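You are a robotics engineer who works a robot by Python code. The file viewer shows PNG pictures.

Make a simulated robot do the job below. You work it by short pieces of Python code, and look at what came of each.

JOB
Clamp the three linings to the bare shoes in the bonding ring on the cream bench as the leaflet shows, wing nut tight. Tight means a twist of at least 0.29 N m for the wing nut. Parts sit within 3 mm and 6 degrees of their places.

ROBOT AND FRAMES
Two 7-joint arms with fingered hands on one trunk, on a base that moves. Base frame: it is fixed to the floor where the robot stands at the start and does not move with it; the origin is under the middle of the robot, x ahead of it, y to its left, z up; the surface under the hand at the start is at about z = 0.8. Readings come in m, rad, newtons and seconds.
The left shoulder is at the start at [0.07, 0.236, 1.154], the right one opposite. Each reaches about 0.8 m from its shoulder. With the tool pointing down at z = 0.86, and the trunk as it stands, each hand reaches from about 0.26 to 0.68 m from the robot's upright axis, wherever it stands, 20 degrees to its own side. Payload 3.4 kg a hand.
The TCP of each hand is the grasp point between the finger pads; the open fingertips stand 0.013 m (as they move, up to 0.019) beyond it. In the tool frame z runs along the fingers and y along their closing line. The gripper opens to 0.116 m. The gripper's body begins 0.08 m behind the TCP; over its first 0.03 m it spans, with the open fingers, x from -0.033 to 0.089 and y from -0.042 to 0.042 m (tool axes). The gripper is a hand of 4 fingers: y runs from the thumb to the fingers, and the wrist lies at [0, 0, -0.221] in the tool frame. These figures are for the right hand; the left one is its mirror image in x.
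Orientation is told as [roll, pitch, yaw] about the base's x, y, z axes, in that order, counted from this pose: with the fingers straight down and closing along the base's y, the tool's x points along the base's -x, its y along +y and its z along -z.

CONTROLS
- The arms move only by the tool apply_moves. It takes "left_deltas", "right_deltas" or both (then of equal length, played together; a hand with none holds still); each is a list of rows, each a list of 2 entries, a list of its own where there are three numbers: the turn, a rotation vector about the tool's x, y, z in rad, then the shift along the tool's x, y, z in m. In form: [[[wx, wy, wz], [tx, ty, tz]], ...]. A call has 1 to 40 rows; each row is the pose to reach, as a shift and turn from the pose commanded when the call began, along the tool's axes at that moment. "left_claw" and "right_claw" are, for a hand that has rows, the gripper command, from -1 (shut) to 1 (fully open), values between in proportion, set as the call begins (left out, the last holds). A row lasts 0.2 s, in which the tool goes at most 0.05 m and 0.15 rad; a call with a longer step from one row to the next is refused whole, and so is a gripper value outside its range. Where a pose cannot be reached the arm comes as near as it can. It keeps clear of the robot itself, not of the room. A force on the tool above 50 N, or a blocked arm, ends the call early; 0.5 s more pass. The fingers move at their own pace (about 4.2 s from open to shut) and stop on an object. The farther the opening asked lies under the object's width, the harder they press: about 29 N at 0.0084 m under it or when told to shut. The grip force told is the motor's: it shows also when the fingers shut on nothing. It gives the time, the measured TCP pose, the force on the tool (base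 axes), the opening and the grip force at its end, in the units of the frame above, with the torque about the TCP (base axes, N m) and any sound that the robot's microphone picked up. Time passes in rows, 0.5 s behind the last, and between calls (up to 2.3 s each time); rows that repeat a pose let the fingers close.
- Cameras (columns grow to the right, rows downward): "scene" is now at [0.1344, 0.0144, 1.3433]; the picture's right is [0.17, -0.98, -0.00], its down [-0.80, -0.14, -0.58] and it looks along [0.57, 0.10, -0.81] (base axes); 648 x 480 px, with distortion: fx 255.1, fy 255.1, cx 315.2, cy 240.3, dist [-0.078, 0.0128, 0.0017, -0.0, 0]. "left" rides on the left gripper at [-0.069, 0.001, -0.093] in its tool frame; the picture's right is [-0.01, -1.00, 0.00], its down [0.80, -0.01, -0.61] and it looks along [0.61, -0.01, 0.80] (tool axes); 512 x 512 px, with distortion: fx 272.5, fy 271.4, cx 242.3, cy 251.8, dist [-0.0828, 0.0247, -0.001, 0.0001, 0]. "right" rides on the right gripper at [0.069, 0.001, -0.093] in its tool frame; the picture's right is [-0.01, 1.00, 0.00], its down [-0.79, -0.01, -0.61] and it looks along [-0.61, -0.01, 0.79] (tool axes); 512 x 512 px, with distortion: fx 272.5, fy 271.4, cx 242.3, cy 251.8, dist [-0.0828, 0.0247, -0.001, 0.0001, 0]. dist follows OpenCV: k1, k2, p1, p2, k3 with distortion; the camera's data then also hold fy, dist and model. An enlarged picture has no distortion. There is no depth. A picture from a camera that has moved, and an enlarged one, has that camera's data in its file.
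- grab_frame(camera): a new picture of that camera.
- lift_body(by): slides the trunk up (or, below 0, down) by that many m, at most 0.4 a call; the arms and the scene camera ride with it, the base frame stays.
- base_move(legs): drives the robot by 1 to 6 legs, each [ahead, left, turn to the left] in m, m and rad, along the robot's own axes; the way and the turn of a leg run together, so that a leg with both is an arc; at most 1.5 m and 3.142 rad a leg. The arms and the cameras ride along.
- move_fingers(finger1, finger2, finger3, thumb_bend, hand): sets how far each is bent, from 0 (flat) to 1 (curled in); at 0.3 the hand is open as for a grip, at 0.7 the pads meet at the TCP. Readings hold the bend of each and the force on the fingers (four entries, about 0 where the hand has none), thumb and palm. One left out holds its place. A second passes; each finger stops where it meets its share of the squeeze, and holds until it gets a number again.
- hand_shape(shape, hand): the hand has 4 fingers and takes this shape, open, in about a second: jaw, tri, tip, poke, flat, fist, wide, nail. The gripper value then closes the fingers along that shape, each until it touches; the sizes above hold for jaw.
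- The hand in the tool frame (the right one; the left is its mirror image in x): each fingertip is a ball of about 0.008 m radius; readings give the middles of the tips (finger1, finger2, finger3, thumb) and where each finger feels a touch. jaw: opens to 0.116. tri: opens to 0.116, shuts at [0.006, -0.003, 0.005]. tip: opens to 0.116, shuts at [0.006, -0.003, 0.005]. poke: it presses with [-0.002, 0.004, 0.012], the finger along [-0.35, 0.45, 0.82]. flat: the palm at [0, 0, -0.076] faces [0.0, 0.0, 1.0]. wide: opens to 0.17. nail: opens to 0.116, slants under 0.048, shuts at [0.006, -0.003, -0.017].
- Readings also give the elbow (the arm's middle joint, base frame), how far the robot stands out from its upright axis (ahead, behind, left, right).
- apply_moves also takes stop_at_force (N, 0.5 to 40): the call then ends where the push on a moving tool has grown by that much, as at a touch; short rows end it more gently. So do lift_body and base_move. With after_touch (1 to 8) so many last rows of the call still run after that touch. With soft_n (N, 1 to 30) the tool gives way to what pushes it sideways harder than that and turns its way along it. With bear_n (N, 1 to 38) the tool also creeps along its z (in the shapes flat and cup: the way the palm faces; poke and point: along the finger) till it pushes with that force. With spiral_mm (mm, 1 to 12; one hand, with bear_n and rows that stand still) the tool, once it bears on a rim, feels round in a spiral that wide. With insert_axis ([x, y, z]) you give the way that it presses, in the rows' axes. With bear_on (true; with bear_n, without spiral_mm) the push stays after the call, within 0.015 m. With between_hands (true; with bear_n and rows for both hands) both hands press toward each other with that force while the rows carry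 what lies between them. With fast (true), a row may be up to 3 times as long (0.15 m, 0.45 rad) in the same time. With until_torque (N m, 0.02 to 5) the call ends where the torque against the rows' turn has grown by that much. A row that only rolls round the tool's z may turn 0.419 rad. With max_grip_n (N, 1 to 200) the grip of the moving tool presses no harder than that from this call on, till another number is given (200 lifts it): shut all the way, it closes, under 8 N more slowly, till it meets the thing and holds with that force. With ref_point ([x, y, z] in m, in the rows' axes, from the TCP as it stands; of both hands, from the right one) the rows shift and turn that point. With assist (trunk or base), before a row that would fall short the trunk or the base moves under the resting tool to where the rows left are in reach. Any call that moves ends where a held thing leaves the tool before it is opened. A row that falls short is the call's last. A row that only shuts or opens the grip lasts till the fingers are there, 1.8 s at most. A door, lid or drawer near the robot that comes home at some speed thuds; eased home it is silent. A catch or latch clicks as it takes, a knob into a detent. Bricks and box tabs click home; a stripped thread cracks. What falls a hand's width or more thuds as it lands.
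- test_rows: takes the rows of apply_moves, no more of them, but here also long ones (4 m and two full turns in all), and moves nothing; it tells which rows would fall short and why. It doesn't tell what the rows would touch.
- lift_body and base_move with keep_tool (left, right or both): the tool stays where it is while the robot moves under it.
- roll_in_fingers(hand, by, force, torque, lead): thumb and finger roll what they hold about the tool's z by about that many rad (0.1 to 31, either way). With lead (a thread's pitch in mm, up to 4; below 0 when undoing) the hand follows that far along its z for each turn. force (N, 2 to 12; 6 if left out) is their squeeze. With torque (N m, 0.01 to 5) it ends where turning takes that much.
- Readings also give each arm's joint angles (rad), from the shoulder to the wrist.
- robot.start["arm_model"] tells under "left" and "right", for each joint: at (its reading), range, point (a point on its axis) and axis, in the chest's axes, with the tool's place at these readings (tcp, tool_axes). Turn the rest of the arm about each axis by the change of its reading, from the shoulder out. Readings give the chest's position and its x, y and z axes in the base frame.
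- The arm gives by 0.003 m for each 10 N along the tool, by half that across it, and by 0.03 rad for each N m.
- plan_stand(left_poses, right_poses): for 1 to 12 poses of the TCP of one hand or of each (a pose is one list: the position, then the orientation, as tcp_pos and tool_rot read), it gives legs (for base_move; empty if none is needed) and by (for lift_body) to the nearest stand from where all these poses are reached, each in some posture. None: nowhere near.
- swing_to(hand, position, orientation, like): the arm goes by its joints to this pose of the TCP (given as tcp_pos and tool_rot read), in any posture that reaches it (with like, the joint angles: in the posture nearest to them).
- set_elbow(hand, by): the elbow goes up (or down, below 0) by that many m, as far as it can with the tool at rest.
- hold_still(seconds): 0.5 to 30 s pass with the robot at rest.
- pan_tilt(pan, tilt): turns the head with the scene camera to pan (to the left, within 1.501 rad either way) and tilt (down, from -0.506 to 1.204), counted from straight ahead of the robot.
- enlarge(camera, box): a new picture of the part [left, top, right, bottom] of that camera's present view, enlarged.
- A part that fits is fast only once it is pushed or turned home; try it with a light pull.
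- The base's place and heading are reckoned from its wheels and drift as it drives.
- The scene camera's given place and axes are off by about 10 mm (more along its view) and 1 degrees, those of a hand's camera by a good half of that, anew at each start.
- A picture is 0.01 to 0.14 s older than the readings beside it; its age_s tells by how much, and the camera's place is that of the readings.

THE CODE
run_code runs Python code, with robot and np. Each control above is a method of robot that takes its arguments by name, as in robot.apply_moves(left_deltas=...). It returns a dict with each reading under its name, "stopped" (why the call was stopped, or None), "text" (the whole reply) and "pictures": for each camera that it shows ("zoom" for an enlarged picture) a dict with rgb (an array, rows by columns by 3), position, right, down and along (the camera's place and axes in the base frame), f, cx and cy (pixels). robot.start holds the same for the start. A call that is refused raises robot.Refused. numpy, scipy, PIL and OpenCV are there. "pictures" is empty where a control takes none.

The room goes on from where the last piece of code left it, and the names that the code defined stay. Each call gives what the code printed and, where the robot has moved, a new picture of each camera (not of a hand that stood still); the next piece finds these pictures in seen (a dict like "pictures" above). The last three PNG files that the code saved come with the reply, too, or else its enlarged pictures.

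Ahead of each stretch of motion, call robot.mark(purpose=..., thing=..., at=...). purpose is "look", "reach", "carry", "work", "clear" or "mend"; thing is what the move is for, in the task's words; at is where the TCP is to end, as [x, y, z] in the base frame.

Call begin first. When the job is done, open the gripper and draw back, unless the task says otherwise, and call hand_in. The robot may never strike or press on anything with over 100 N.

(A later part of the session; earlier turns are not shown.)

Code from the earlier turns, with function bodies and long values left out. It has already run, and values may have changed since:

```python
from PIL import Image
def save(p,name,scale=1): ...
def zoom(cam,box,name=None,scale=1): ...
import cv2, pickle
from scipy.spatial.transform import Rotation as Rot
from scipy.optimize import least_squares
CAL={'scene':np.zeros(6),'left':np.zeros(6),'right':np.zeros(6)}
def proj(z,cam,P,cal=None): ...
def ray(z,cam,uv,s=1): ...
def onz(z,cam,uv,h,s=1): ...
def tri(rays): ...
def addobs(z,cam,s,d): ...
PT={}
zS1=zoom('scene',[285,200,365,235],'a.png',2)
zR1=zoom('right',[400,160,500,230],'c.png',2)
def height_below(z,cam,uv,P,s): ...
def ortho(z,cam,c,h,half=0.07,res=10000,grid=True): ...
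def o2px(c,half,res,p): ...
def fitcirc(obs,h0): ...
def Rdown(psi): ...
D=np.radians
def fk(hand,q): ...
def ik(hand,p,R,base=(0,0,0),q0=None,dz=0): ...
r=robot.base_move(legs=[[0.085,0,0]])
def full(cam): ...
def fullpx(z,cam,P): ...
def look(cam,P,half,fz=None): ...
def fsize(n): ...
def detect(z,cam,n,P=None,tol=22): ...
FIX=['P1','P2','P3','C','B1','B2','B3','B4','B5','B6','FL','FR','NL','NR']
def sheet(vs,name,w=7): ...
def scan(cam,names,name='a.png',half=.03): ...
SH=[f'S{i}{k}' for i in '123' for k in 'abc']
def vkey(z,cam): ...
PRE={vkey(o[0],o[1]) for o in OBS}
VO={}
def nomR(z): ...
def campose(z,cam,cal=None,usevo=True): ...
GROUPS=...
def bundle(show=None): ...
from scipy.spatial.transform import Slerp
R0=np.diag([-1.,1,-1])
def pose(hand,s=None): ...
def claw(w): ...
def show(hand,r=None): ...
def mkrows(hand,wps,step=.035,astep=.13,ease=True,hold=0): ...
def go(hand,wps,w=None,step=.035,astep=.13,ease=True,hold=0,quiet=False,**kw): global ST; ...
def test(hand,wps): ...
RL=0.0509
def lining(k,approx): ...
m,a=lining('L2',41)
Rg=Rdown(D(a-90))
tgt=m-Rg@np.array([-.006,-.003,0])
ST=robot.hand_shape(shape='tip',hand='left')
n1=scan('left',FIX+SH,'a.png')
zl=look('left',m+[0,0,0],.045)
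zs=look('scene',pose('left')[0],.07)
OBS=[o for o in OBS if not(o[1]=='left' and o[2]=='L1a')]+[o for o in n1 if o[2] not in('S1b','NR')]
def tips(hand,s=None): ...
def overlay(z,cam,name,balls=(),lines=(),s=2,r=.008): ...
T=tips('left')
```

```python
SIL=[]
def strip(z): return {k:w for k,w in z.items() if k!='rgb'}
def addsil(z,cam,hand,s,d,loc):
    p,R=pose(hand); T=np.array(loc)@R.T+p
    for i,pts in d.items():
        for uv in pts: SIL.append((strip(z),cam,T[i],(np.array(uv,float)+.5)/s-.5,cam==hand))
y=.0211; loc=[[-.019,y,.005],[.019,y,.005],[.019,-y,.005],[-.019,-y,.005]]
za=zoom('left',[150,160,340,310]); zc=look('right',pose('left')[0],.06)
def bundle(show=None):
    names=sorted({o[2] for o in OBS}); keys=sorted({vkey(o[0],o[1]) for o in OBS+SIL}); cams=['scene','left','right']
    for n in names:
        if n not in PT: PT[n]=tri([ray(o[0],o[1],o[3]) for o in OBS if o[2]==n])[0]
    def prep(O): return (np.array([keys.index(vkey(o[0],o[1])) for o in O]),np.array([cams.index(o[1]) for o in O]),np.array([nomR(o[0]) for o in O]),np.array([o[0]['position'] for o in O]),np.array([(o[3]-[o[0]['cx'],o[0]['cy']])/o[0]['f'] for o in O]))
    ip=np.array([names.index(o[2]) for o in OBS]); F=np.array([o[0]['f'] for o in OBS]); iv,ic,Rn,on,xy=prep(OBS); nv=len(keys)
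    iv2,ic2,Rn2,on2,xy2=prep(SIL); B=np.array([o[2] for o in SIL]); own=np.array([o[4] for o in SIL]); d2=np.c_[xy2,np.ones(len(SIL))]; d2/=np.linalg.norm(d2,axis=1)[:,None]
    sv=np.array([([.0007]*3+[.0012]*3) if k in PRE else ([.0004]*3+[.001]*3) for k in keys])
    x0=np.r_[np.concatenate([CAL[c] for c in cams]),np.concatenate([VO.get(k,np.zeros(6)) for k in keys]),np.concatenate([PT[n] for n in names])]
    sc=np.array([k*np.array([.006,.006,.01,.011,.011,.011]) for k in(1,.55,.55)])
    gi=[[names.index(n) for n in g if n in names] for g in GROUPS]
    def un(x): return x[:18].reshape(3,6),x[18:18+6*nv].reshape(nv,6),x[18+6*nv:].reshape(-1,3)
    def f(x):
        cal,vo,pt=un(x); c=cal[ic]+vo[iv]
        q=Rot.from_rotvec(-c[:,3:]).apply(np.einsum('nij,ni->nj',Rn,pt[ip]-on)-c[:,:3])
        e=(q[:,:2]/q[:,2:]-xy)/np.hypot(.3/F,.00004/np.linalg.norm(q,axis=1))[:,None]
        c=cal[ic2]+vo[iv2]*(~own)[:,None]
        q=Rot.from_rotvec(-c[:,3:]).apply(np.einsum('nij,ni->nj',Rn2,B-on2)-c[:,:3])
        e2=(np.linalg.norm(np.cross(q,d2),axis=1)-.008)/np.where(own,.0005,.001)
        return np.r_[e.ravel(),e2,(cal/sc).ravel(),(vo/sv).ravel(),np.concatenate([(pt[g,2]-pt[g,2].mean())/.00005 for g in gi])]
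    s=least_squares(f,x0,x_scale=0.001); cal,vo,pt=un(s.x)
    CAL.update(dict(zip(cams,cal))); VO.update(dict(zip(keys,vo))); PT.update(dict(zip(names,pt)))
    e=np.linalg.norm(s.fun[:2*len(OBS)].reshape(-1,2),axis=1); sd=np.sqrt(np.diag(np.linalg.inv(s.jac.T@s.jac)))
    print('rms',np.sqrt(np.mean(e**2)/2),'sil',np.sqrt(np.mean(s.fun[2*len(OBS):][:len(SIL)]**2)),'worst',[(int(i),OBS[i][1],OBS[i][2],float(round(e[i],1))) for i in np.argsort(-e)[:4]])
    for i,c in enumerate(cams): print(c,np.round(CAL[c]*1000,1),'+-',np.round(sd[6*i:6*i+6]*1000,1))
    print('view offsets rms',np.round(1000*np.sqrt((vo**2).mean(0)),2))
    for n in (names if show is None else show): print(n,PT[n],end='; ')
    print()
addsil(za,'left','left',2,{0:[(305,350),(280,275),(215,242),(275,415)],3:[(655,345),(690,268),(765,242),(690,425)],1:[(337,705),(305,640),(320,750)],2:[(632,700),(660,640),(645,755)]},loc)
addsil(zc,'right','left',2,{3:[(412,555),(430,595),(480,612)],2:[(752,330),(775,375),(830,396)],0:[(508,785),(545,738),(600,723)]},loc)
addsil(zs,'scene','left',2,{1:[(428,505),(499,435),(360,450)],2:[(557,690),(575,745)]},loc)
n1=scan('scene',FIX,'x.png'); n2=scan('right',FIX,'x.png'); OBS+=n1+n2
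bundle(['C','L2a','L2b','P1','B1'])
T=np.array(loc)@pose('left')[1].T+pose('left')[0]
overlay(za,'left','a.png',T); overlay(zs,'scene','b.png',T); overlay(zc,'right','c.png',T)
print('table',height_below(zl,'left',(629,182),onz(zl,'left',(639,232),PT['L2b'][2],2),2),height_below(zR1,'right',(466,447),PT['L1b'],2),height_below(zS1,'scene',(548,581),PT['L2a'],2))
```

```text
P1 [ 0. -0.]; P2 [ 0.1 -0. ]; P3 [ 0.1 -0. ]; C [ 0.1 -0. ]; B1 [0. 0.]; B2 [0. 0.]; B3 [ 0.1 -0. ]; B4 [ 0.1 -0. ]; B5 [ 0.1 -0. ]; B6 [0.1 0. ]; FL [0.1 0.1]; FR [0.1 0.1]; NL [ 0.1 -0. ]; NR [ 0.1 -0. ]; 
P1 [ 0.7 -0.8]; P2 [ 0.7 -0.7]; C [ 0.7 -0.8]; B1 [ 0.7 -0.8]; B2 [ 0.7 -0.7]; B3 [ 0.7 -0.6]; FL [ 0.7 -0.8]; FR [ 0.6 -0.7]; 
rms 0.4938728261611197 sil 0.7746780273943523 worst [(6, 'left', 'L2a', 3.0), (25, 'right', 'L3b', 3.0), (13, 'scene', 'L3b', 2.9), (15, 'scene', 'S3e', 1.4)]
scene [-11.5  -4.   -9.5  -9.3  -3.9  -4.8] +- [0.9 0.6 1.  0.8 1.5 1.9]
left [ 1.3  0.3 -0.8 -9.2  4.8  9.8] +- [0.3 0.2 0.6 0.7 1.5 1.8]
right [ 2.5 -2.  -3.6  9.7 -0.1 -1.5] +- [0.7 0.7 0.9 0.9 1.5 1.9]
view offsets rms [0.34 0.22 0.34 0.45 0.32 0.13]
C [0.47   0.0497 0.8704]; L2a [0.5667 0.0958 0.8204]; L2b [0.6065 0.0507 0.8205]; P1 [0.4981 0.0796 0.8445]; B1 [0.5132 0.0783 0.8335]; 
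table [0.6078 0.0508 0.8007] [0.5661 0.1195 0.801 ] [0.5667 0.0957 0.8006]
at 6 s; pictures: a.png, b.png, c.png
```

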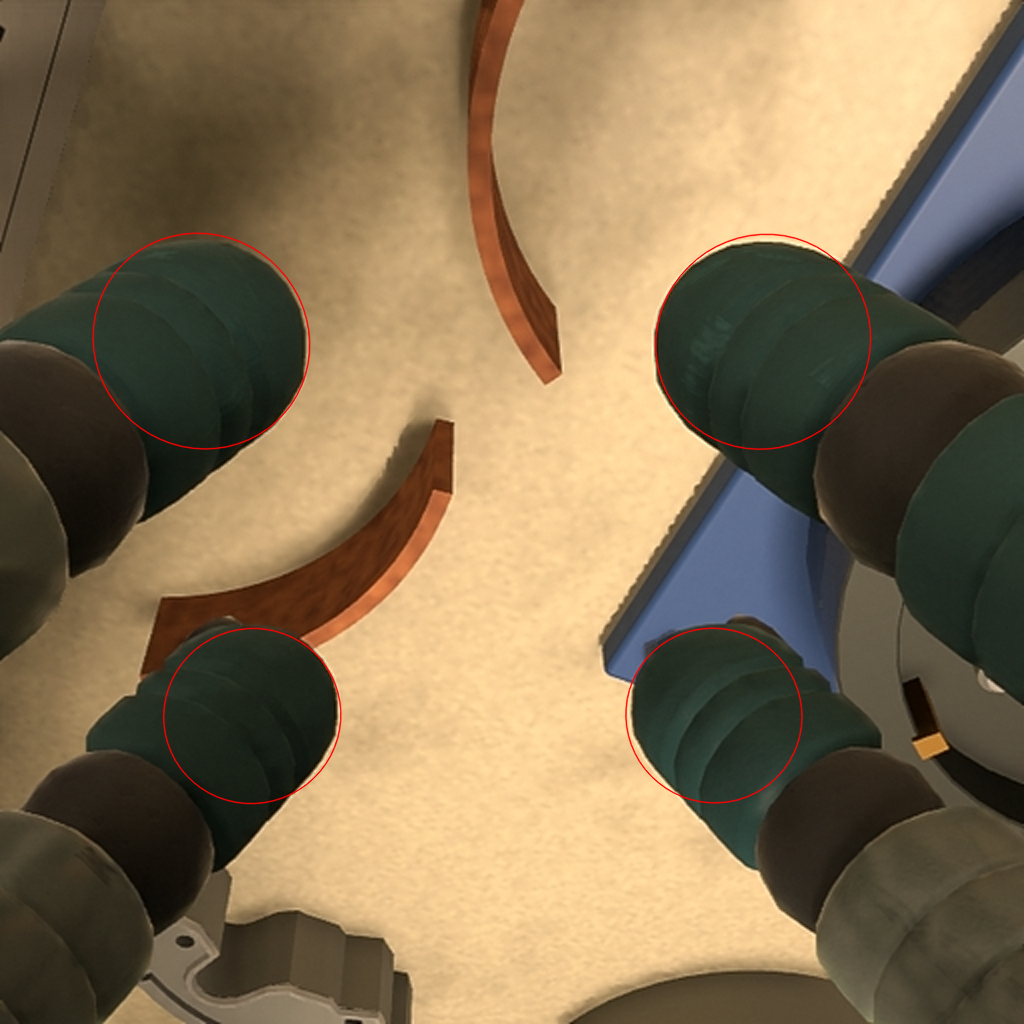

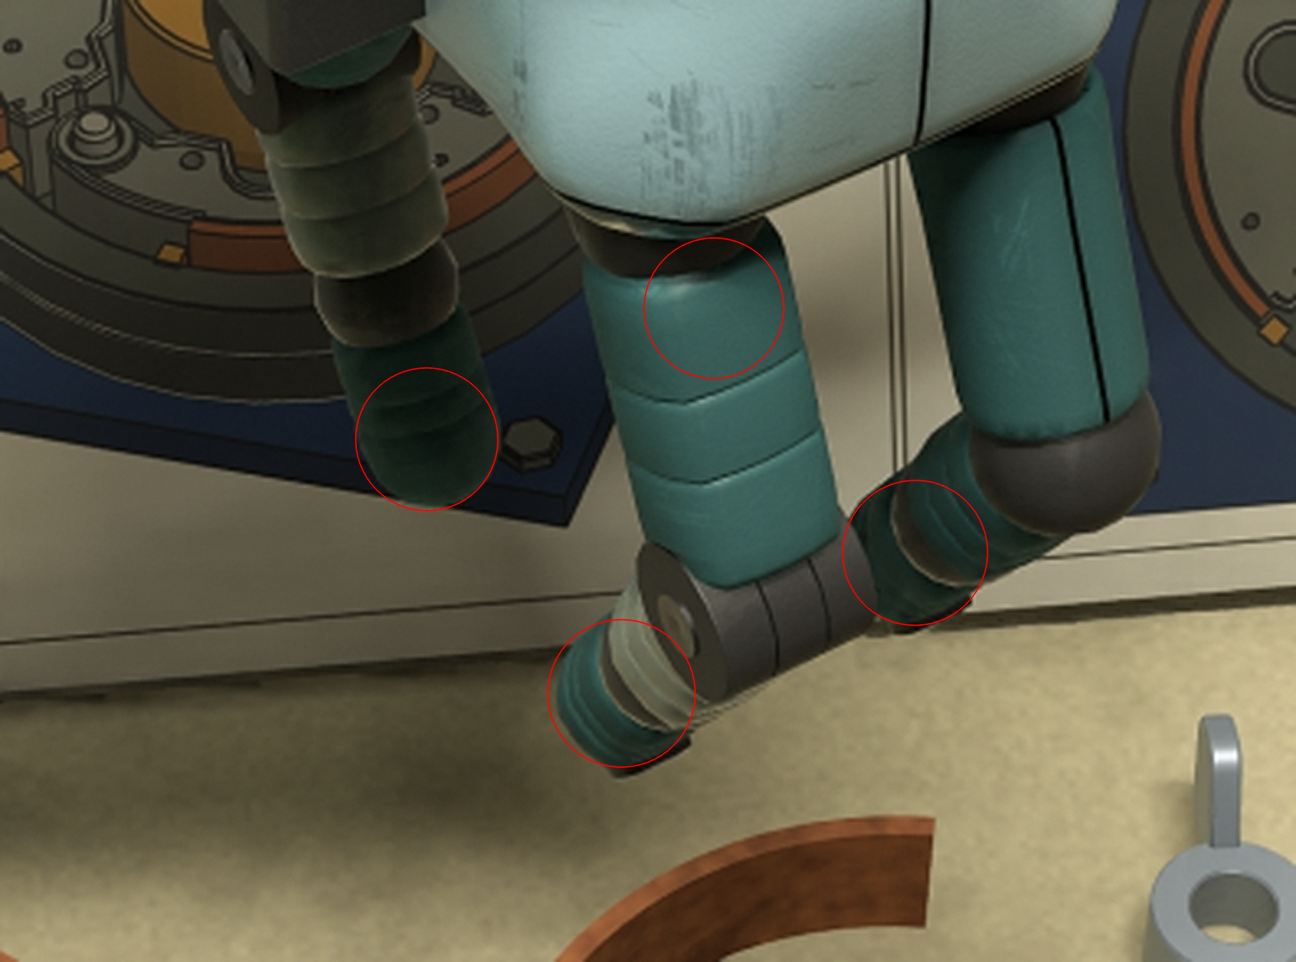

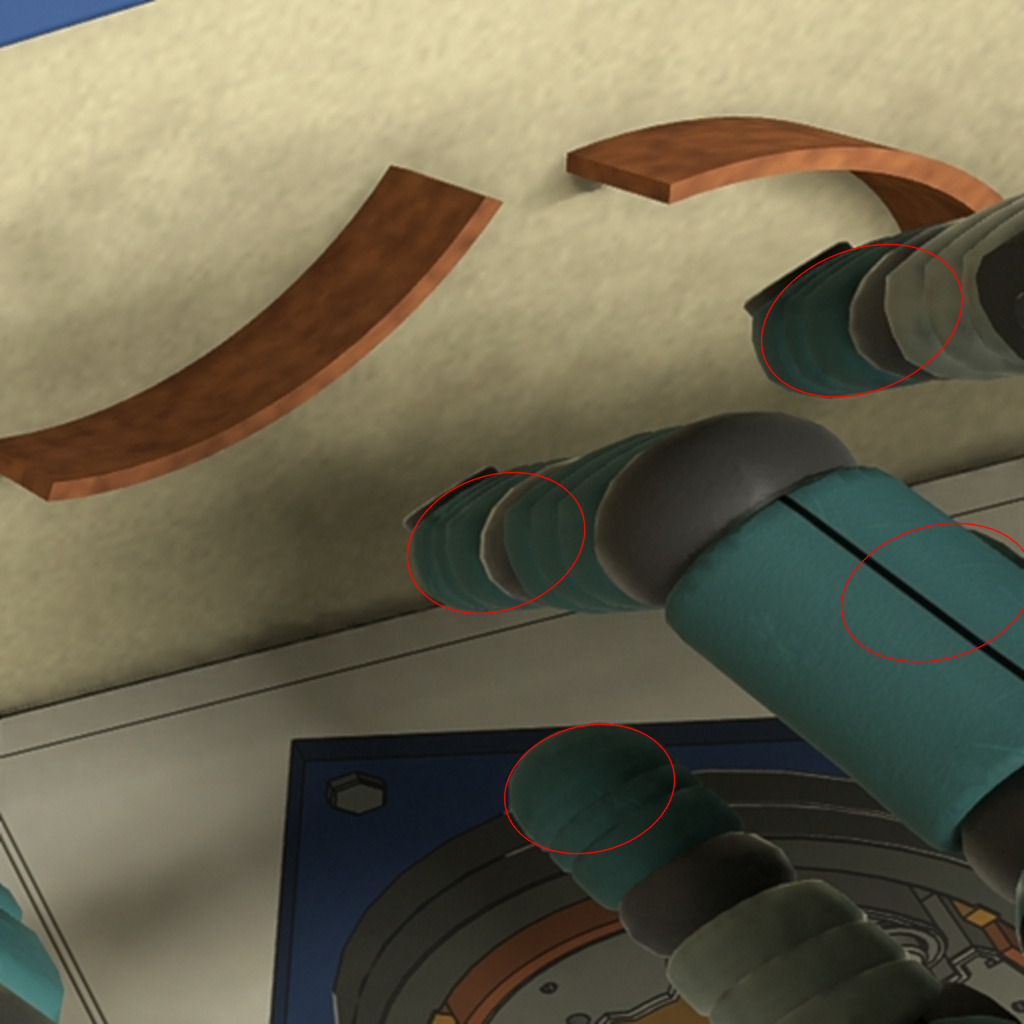

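```python
def u(a): return np.array([np.cos(D(a)),np.sin(D(a)),0])
m,a=lining('L2',41); Rg=Rdown(D(a-90)); g=m-.00385*u(a); g[2]=m[2]+.0013; print(g,a)
robot.mark(purpose='reach',thing='first lining',at=g.tolist())
go('left',[(g+[0,0,.03],Rg),(g,Rg)],w=.016,step=.025)
def arc(c,a,r,h,z,n=30): return np.array([[c[0],c[1],z]+r*u(t) for t in np.linspace(a-h,a+h,n)])
def linmodel(c,a,ztop,H=.0195):
    o=arc(c,a,.0524,36.2,ztop); i=arc(c,a,.0494,36.2,ztop); top=np.vstack([o,i[::-1],o[:1]])
    return [top]+[np.array([p,p-[0,0,H]]) for p in(o[0],o[-1],i[0],i[-1])]
zl=look('left',m,.04); overlay(zl,'left','a.png',tips('left'),linmodel(m-RL*u(a),a,m[2]));
```

```text
[0.5911 0.0772 0.8218] 41.47237135640083
t 8.1 stopped: None
  tcp_pos [0.5954, 0.078, 0.8316]
  tool_rot [0.021, -0.014, -0.846]
  contact_force [2.6, 1.6, 21.7]
  wrist_torque [-0.02, -0.48, 0.05]
  opening 0.0159
  grasp_force 0.0
  finger forces [21.4, 0.1, 0.0, 0.1, 0.1, 0.1]
  fingertips [[-0.0193, 0.0133, 0.0017], [0.0192, 0.0157, 0.0053], [0.0194, -0.0163, 0.0049], [-0.0189, -0.0166, 0.005]]
  joint angles [1.464, 0.41, -1.74, 1.436, -1.663, 1.337, -1.367]
  > left joints allow a turn about the tool's z of: [1.571, -4.363]
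at 8 s; pictures: scene, left, a.png
```

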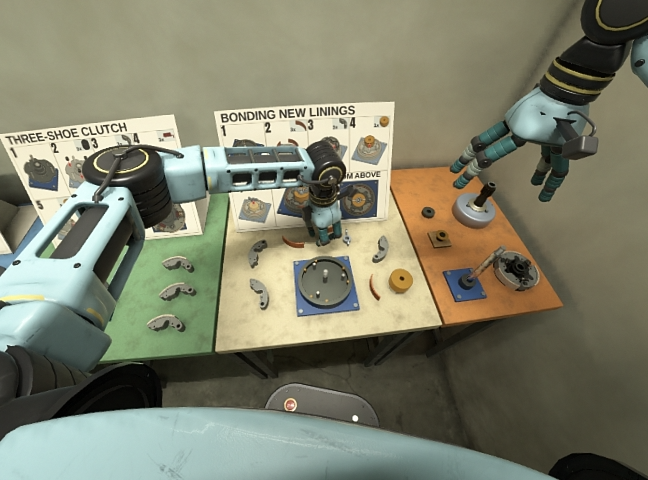

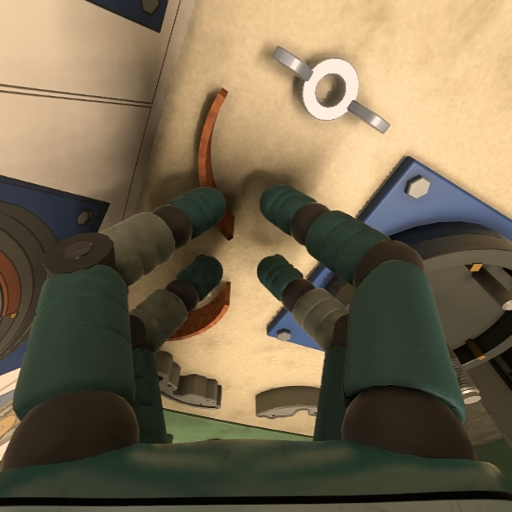

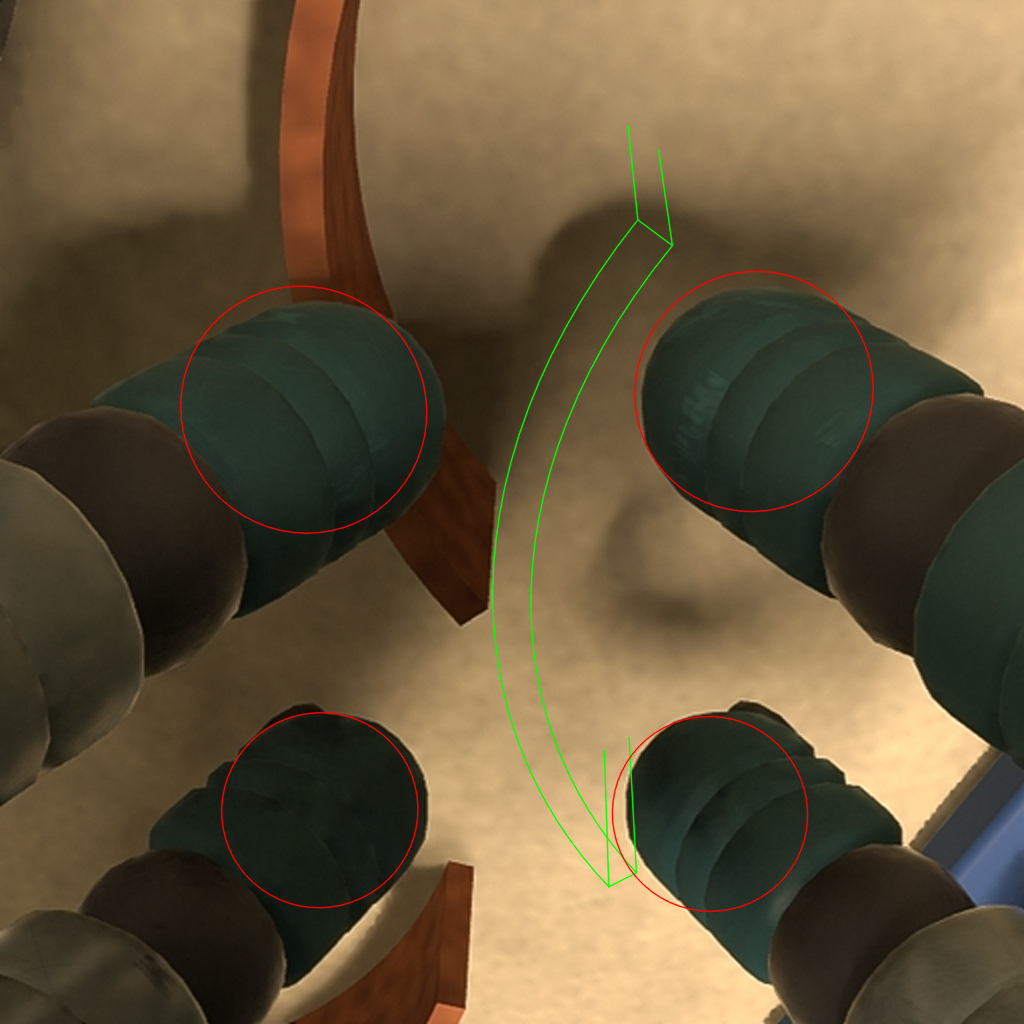

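```python
print(ST['text'])
zs=look('scene',m,.08); overlay(zs,'scene','a.png',tips('left'),linmodel(m-RL*u(a),a,m[2]))
m1,a1=lining('L1',168)
zl=zoom('left',[110,30,420,360]); overlay(zl,'left','b.png',tips('left'),linmodel(m-RL*u(a),a,m[2])+linmodel(m1-RL*u(a1),a1,m1[2])+[arc(PT['N'],0,.0102,180,PT['N'][2])])
zr=look('right',m,.07); overlay(zr,'right','c.png',tips('left'),linmodel(m-RL*u(a),a,m[2])+linmodel(m1-RL*u(a1),a1,m1[2]));
```

```text
time: 8.1
left_tcp_pos: [0.5954, 0.078, 0.8316]
left_tool_rot: [0.021, -0.014, -0.846]
left_contact_force: [2.6, 1.6, 21.7]
left_wrist_torque: [-0.02, -0.48, 0.05]
left_opening: 0.0159
left_grasp_force: 0.0
left_shape: tip
left_bend: [0.67, 0.64, 0.64, 0.65]
left_finger forces: [21.4, 0.1, 0.0, 0.1, 0.1, 0.1]
left_fingertips: [[-0.0193, 0.0133, 0.0017], [0.0192, 0.0157, 0.0053], [0.0194, -0.0163, 0.0049], [-0.0189, -0.0166, 0.005]]
left_touch: [[-0.0161, 0.0144, 0.0121], -, -, -]
left_joint angles: [1.464, 0.41, -1.74, 1.436, -1.663, 1.337, -1.367]
left_elbow: [0.4147, 0.3225, 1.1249]
right_tcp_pos: [0.5531, -0.2066, 1.0983]
right_tool_rot: [0.0, 0.001, -0.001]
right_contact_force: [0.1, 0.0, 0.6]
right_wrist_torque: [0.0, -0.02, -0.01]
right_opening: 0.1157
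right_grasp_force: 0.1
right_shape: jaw
right_bend: [0.3, 0.3, 0.3, 0.3]
right_finger forces: [0.0, 0.1, 0.1, 0.1, 0.0, 0.1]
right_fingertips: [[0.019, 0.0661, 0.0054], [-0.0187, 0.0658, 0.0051], [-0.0201, -0.0663, 0.0052], [0.0205, -0.066, 0.0053]]
right_joint angles: [1.682, 0.771, -1.199, 1.658, 1.702, -2.011, -0.641]
right_elbow: [0.3667, -0.408, 1.1886]
left joints allow a turn about the tool's z of: [1.571, -4.363]
trunk travel left (down, up): [-0.661, 0.279]
robot x, y, heading: [0.0825, 0.0014, -0.003]
stands out: [0.579, 0.263, 0.388, 0.482]
chest position: [0.0851, -0.0001, 1.1549]
chest axes: [[1.0, -0.001, -0.0008], [0.001, 1.0, 0.0004], [0.0008, -0.0004, 1.0]]
head pan, tilt: [0.176, 0.949]
at 8 s; pictures: a.png, b.png, c.png
```

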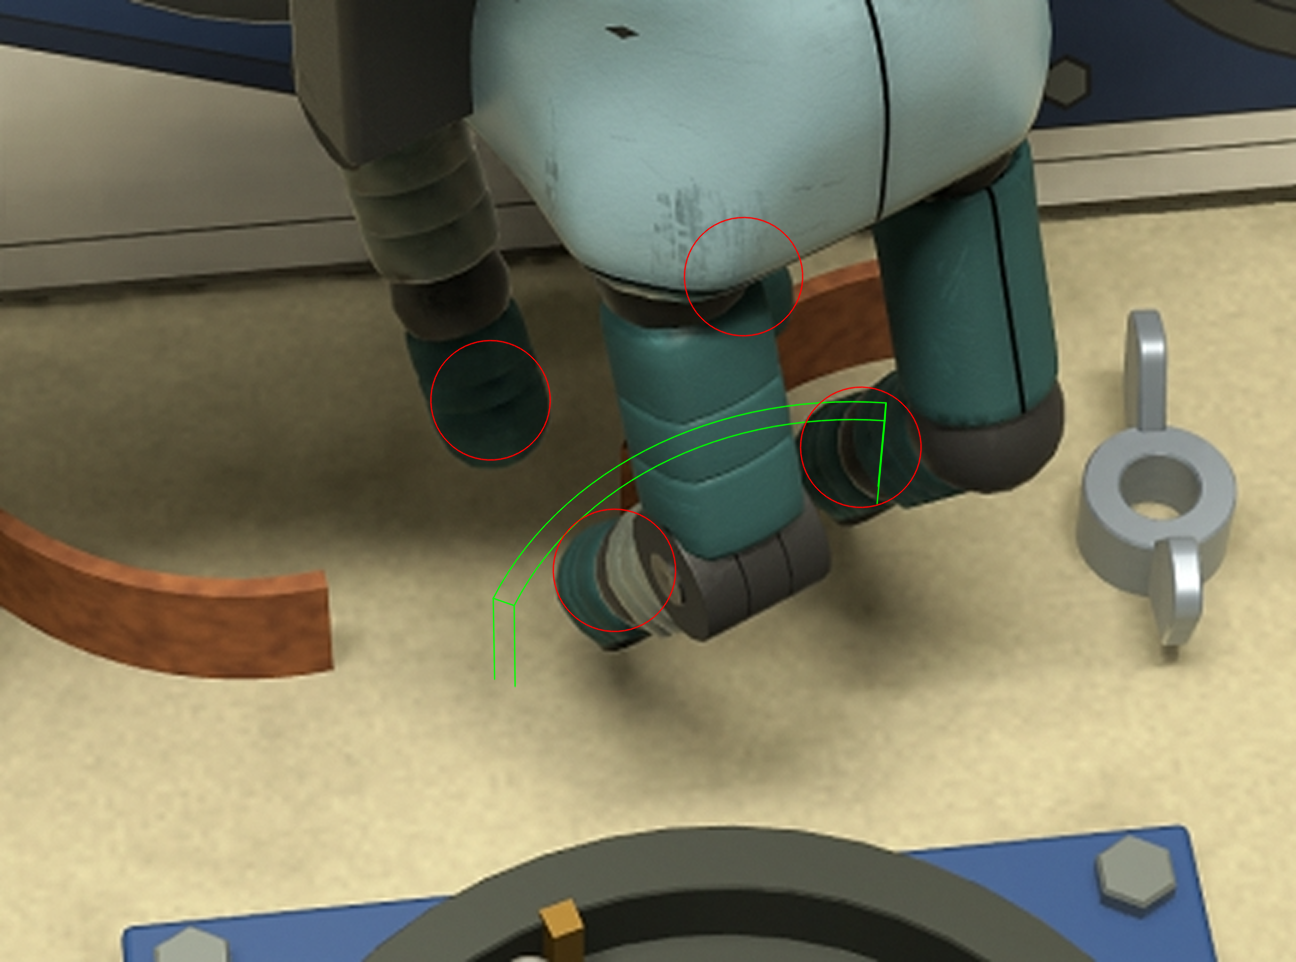

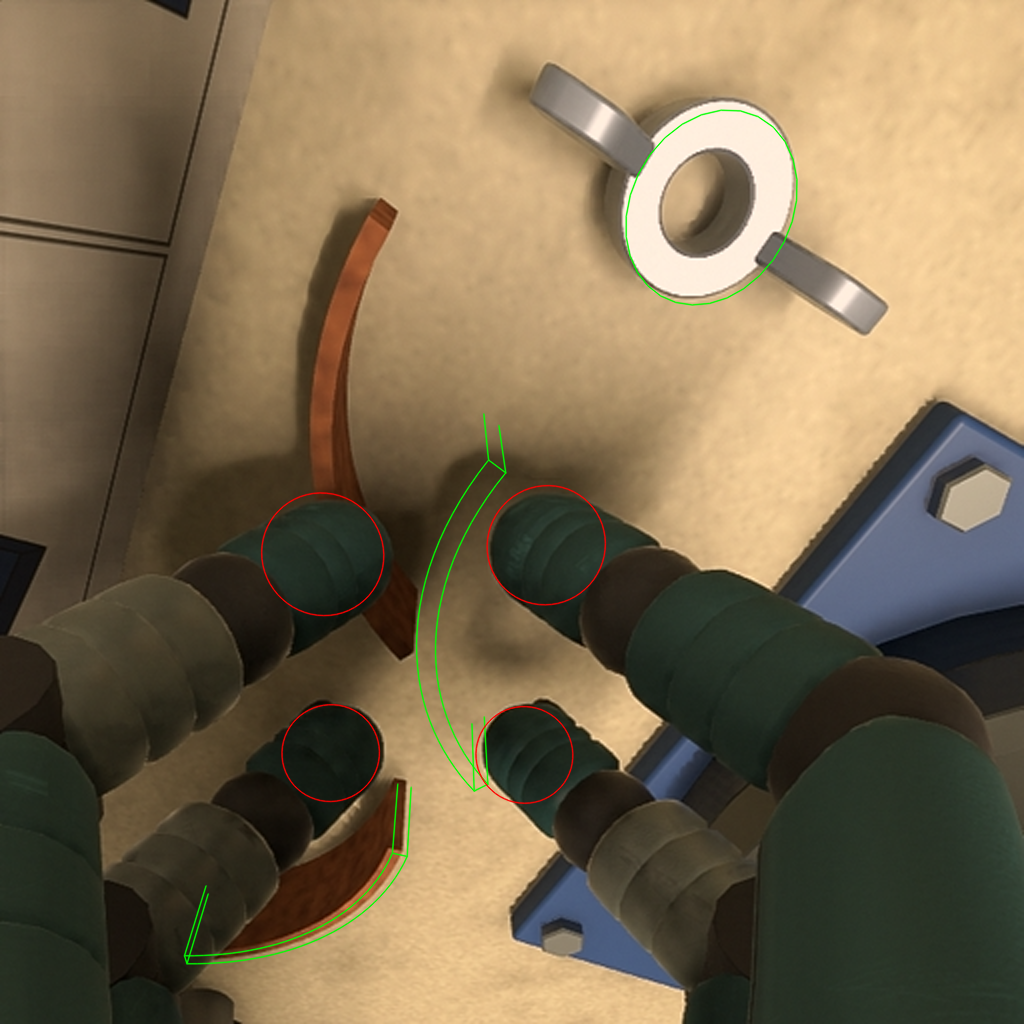

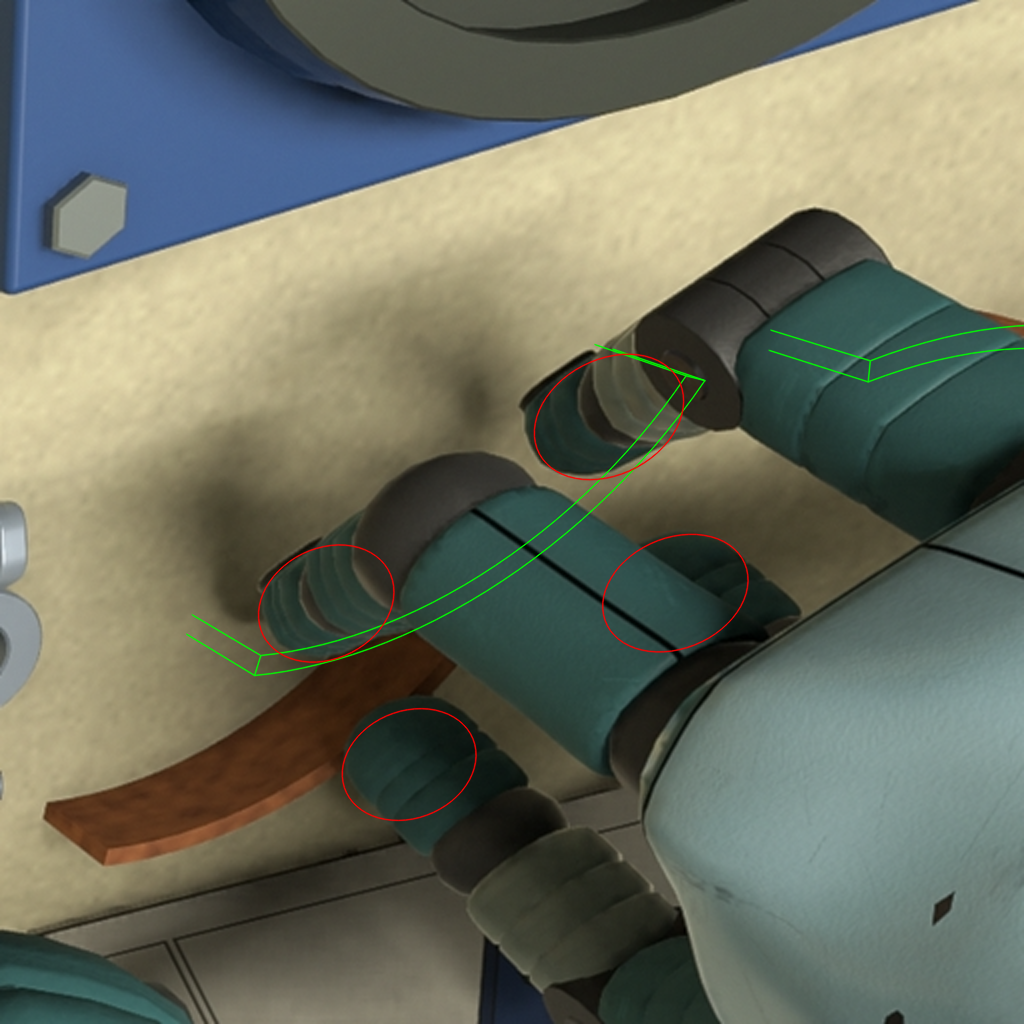

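```python
zt=m[2]
pa=onz(zl,'left',(409,655),zt,2); pb=onz(zl,'left',(381,222),zt,2); print(pa,pb,onz(zr,'right',(107,857),zt,2),np.linalg.norm(pa-pb),pa-PT['L2a'],pb-PT['L2b'])
PT['M2a'],PT['M2b']=pa,pb
CMD={'left':(g.copy(),Rg.copy())}
def mkrows(hand,wps,step=.035,astep=.13,ease=True,hold=0,frm=None):
    p0,Ra=frm or pose(hand); P=[p0]+[np.array(w[0],float) for w in wps]; Rs=[Ra]
    for w in wps: Rs.append(Rs[-1] if w[1] is None else w[1])
    L=[0]
    for i in range(len(wps)): L.append(L[-1]+max(np.linalg.norm(P[i+1]-P[i])/(wps[i][2] if len(wps[i])>2 else step),Rot.from_matrix(Rs[i].T@Rs[i+1]).magnitude()/astep,1e-3))
    T=L[-1]
    if ease and T>2:
        n=int(np.ceil(T))+2; w=np.ones(n); w[[0,-1]]=.33; w[[1,-2]]=.72
    else: n=int(np.ceil(T)); w=np.ones(n)
    s=np.minimum(np.cumsum(w)/w.sum()*T,T); sl=Slerp(L,Rot.from_matrix(Rs)); rows=[]
    for t in s:
        p=np.array([np.interp(t,L,[q[k] for q in P]) for k in range(3)]); R=sl(t).as_matrix()
        rows.append([Rot.from_matrix(Ra.T@R).as_rotvec().tolist(),(Ra.T@(p-p0)).tolist()])
    global LASTT; LASTT=(P[-1].copy(),Rs[-1].copy())
    return rows+[rows[-1]]*hold
def go(hand,wps,w=None,step=.035,astep=.13,ease=True,hold=0,quiet=False,cmd=False,**kw):
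    global ST
    rows=mkrows(hand,wps,step,astep,ease,hold,CMD[hand] if cmd else None); kw[hand+'_deltas']=rows
    if w is not None: kw[hand+'_claw']=claw(w)
    ST=robot.apply_moves(**kw); CMD[hand]=LASTT if not ST['stopped'] else pose(hand)
    if not quiet: show(hand); print('  err mm',np.round((pose(hand)[0]-LASTT[0])*1000,1))
    return ST
m,a=lining('M2',41); Rg=Rdown(D(a-90)); g=m-.00385*u(a); g[2]=m[2]+.0013; print(g,a)
robot.mark(purpose='mend',thing='first lining',at=(g+[0,0,.022]).tolist())
go('left',[(CMD['left'][0]+[0.002,0,.022],None),(g+[0,0,.022],Rg)],step=.012,cmd=True)
zl=look('left',m,.045); overlay(zl,'left','a.png',tips('left'),linmodel(m-RL*u(a),a,m[2]));
```

```text
[0.5952 0.0824 0.8205] [0.6364 0.039  0.8205] [0.6365 0.0393 0.8205] 0.05990664796730035 [ 0.0285 -0.0134  0.    ] [ 0.0299 -0.0117 -0.    ]
[0.6201 0.0648 0.8218] 43.52429146550167
t 10.0 stopped: None
  tcp_pos [0.6223, 0.0659, 0.8446]
  tool_rot [0.003, 0.004, -0.814]
  contact_force [-0.3, 1.0, 0.1]
  wrist_torque [-0.03, 0.02, -0.01]
  opening 0.0152
  grasp_force 0.1
  finger forces [0.0, 0.1, 0.0, 0.0, 0.0, 0.0]
  fingertips [[-0.0193, 0.0162, 0.0055], [0.0192, 0.0157, 0.0053], [0.0194, -0.0163, 0.0049], [-0.0189, -0.0166, 0.005]]
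  joint angles [1.475, 0.311, -1.71, 1.251, -1.613, 1.384, -1.431]
  > left joints allow a turn about the tool's z of: [1.571, -4.363]
  err mm [2.2 1.1 0.8]
at 10 s; pictures: scene, left, a.png
```

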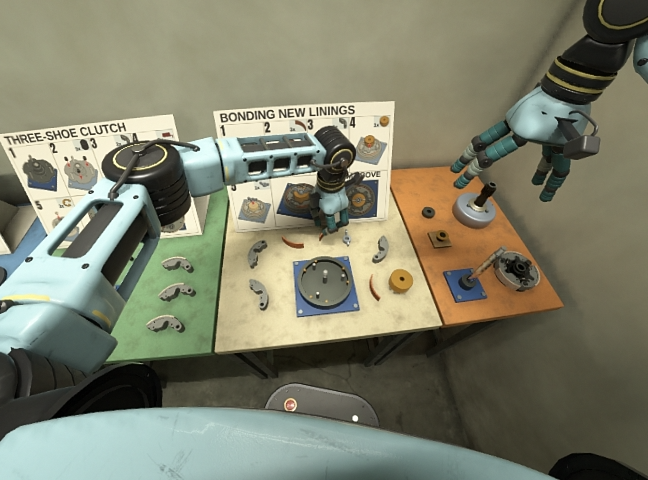

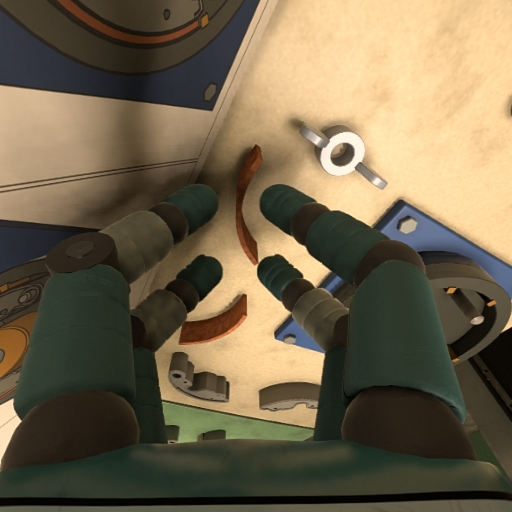

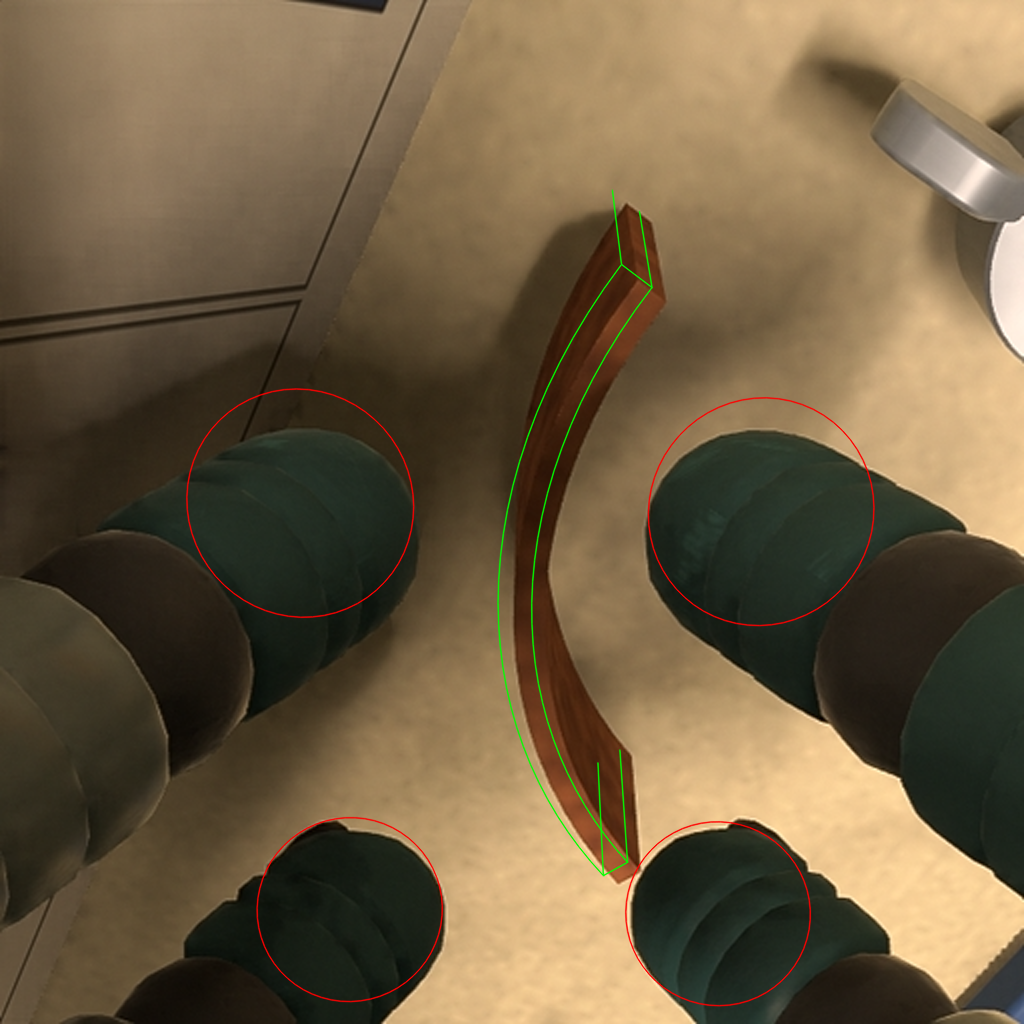

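```python
def rel(z,s,hand):
    p,R=pose(hand,s); return R.T@(np.array(z['position'])-p), R.T@nomR(z)
for s in (robot.start,ST):
    print(*rel(s['pictures']['left'],s,'left'))
print(*rel(zl,ST,'left'))
r=robot.grab_frame(camera='left'); print(r.keys(),r['text']); print(r['pictures']['left']['position'],zl['position'],ST['pictures']['left']['position'],seen['left']['position'])
print(*rel(robot.start['pictures']['right'],robot.start,'right'))
```

```text
[-0.069  -0.0002 -0.0941] [[-0.0078  0.7949  0.6067]
 [-1.     -0.0071 -0.0035]
 [ 0.0016 -0.6068  0.7949]]
Traceback (most recent call last):
  File "code23", line 5, in <module>
    print(*rel(s['pictures']['left'],s,'left'))
               ~~~~~~~~~~~~~^^^^^^^^
KeyError: 'left'
at 10 s; pictures: none, as the robot has not moved
```

```python
print(*rel(zl,ST,'left'))
r=robot.grab_frame(camera='left'); print(r.keys(),r['text']); print(r['pictures']['left']['position'],zl['position'],seen['left']['position'])
print(*rel(robot.start['pictures']['right'],robot.start,'right'))
zl=look('left',m,.045); overlay(zl,'left','a.png',tips('left'),linmodel(m-RL*u(a),a,m[2])); print(zl['position'])
```

```text
[-0.068   0.0005 -0.0919] [[-0.009   0.7947  0.607 ]
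 [-1.     -0.0086 -0.0036]
 [ 0.0023 -0.607   0.7947]]
dict_keys(['stopped', 'text', 'taken', 'pictures']) taken
[0.6694 0.0164 0.9362] [0.6694 0.0164 0.9362] [0.6694 0.0164 0.9362]
[ 0.0688  0.     -0.0933] [[-0.0076 -0.7946 -0.6071]
 [ 1.     -0.0062 -0.0043]
 [-0.0003 -0.6071  0.7946]]
[0.6694 0.0164 0.9362]
at 10 s; pictures: a.png
```

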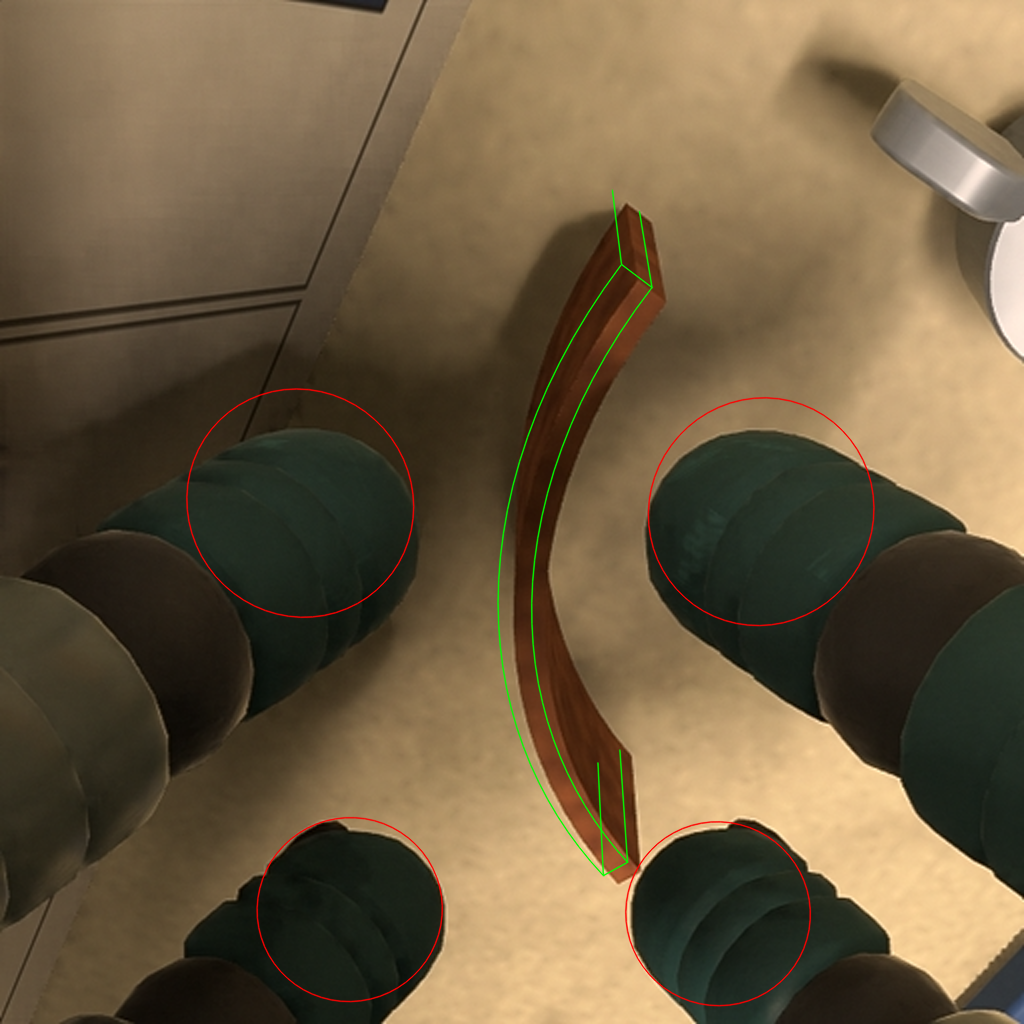

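```python
def onorm(M):
    U,_,Vt=np.linalg.svd(np.array(M,float)); return U@Vt
MNT={'left':(np.array([-.0688,.0006,-.093]),onorm([[-.0078,.7948,.6068],[-1,-.0072,-.0036],[.0016,-.6069,.7948]])),
     'right':(np.array([.0688,.0006,-.093]),onorm([[-.0076,-.7946,-.6071],[1,-.0062,-.0043],[-.0003,-.6071,.7946]]))}
def tool_from(z,hand,vo=True):
    o,R=campose(z,hand,usevo=vo); c=CAL[hand]; Rn=R@Rot.from_rotvec(-c[3:]).as_matrix(); on=o-Rn@c[:3]
    Rt=Rn@MNT[hand][1].T; return on-Rt@MNT[hand][0],Rt
pc,Rc=tool_from(za,'left',False); print(pc)
Tn=np.array(loc)@Rc.T+pc
SIL=[(z,c,(Tn[np.linalg.norm(Tn-b,axis=1).argmin()] if own else (b+Tn[np.linalg.norm(Tn-b,axis=1).argmin()])/2),uv,own) for z,c,b,uv,own in SIL]
def register(cam,names=None,keep=True,name='x.png',verbose=True):
    import io,contextlib,os
    with contextlib.redirect_stdout(io.StringIO()): ob=scan(cam,names or FEAT,'/tmp/x.png' if name=='x.png' else name)
    fz=full(cam); k=vkey(fz,cam)
    if not ob: print('no features'); return fz
    def f(x,ob):
        VO[k]=x; return np.r_[np.concatenate([(proj(z,cam,PT[n])-uv)/z['f']*np.linalg.norm(PT[n]-z['position'])/.00012 for z,c,n,uv in ob]),x/np.array([.0007]*3+[.0012]*3)]
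    s=least_squares(f,np.zeros(6),x_scale=.001,args=(ob,),loss='soft_l1'); e=np.linalg.norm(f(s.x,ob)[:-6].reshape(-1,2),axis=1)
    ob=[o for o,t in zip(ob,e) if t<2.5]
    if not ob: VO.pop(k); print('none fit'); return fz
    s=least_squares(f,s.x,x_scale=.001,args=(ob,)); VO[k]=s.x
    if keep and not any(vkey(o[0],o[1])==k for o in OBS): OBS.extend(ob)
    if verbose: print(cam,'registered on',[o[2] for o in ob],'of',len(e),'offset',np.round(s.x*1000,1),'rms',round(float(np.sqrt(np.mean(s.fun[:-6]**2))),2))
    return fz
FEAT=FIX+SH
fz=register('left',name='b.png')
bundle(['C','B1','L1a'])
print(tool_from(fz,'left'),pose('left')[0])
pa=onz(zl,'left',(629,877),zt,2); pb=onz(zl,'left',(652,290),zt,2); print(pa,pb,np.linalg.norm(pa-pb))
```

```text
[0.5923 0.0821 0.8999]
left registered on ['B2', 'B3', 'B4', 'FL', 'FR', 'S1a', 'S1c', 'S2a', 'S2b'] of 9 offset [-0.1 -0.1 -0.1 -0.4  0.  -0.5] rms 0.63
rms 0.5265963187427605 sil 0.7847161483802861 worst [(6, 'left', 'L2a', 3.1), (25, 'right', 'L3b', 3.0), (179, 'left', 'FL', 2.9), (13, 'scene', 'L3b', 2.9)]
scene [-11.5  -3.9  -8.8  -9.2  -3.4  -4.2] +- [0.9 0.6 0.9 0.8 1.4 1.8]
left [ 0.9 -1.1 -0.6 -9.2  4.4 10.2] +- [0.3 0.2 0.6 0.6 1.4 1.7]
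right [ 2.4 -2.2 -2.8  9.3 -1.  -1. ] +- [0.6 0.7 0.8 0.9 1.5 1.8]
view offsets rms [0.29 0.22 0.31 0.5  0.29 0.22]
C [0.4707 0.0496 0.8692]; B1 [0.514  0.0782 0.8322]; L1a [0.5798 0.1783 0.8193]; 
(array([0.6217, 0.0667, 0.8435]), array([[-0.6876,  0.7261, -0.0002],
       [ 0.726 ,  0.6876,  0.0061],
       [ 0.0046,  0.0041, -1.    ]])) [0.6223 0.0659 0.8446]
[0.5949 0.0815 0.8205] [0.6361 0.0384 0.8205] 0.05965221996888464
at 10 s; pictures: b.png
```

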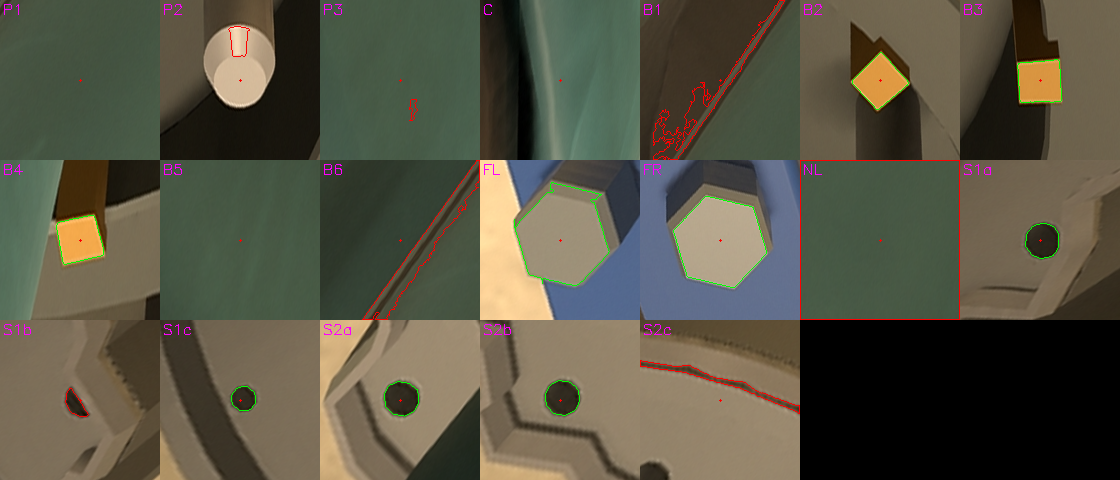

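```python
del OBS[179]
zt=PT['L1a'][2]
PT['M2a']=onz(zl,'left',(629,877),zt,2); PT['M2b']=onz(zl,'left',(652,290),zt,2)
m,a=lining('M2',41); Rg=Rdown(D(a-90)); g=m-.00385*u(a); g[2]=m[2]+.0013; print(g,a)
CMD['left']=tool_from(fz,'left')
robot.mark(purpose='reach',thing='first lining',at=g.tolist())
go('left',[(g+[0,0,.015],Rg),(g,Rg)],step=.008,cmd=True,stop_at_force=4,ease=False)
fz=register('left'); print(tool_from(fz,'left'))
def tipsv(hand,fz):
    p,R=tool_from(fz,hand); return np.array(ST[hand+'_fingertips'])@R.T+p
zl=look('left',m,.045); overlay(zl,'left','a.png',tipsv('left',fz),linmodel(m-RL*u(a),a,m[2]));
```

```text
[0.6193 0.0646 0.8206] 43.71139499901545
t 11.3 stopped: None
  tcp_pos [0.6188, 0.0643, 0.8219]
  tool_rot [0.0, -0.002, -0.805]
  contact_force [0.4, -0.4, 0.5]
  wrist_torque [-0.01, 0.02, 0.0]
  opening 0.0152
  grasp_force 0.1
  finger forces [0.0, 0.0, 0.1, 0.1, 0.1, 0.0]
  fingertips [[-0.0193, 0.0162, 0.0055], [0.0192, 0.0157, 0.0053], [0.0194, -0.0163, 0.0049], [-0.0189, -0.0166, 0.005]]
  joint angles [1.436, 0.304, -1.724, 1.241, -1.634, 1.342, -1.421]
  > left joints allow a turn about the tool's z of: [1.571, -4.363]
  err mm [-0.5 -0.3  1.3]
left registered on ['B2', 'B4', 'FL', 'S1a', 'S1c', 'S2a', 'S2b'] of 8 offset [-0.4 -0.1 -0.6  0.2  0.   0.2] rms 0.55
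(array([0.6189, 0.0645, 0.8217]), array([[-0.6934,  0.7205,  0.0015],
       [ 0.7205,  0.6934, -0.0016],
       [-0.0022, -0.    , -1.    ]]))
at 11 s; pictures: scene, left, x.png, a.png
```

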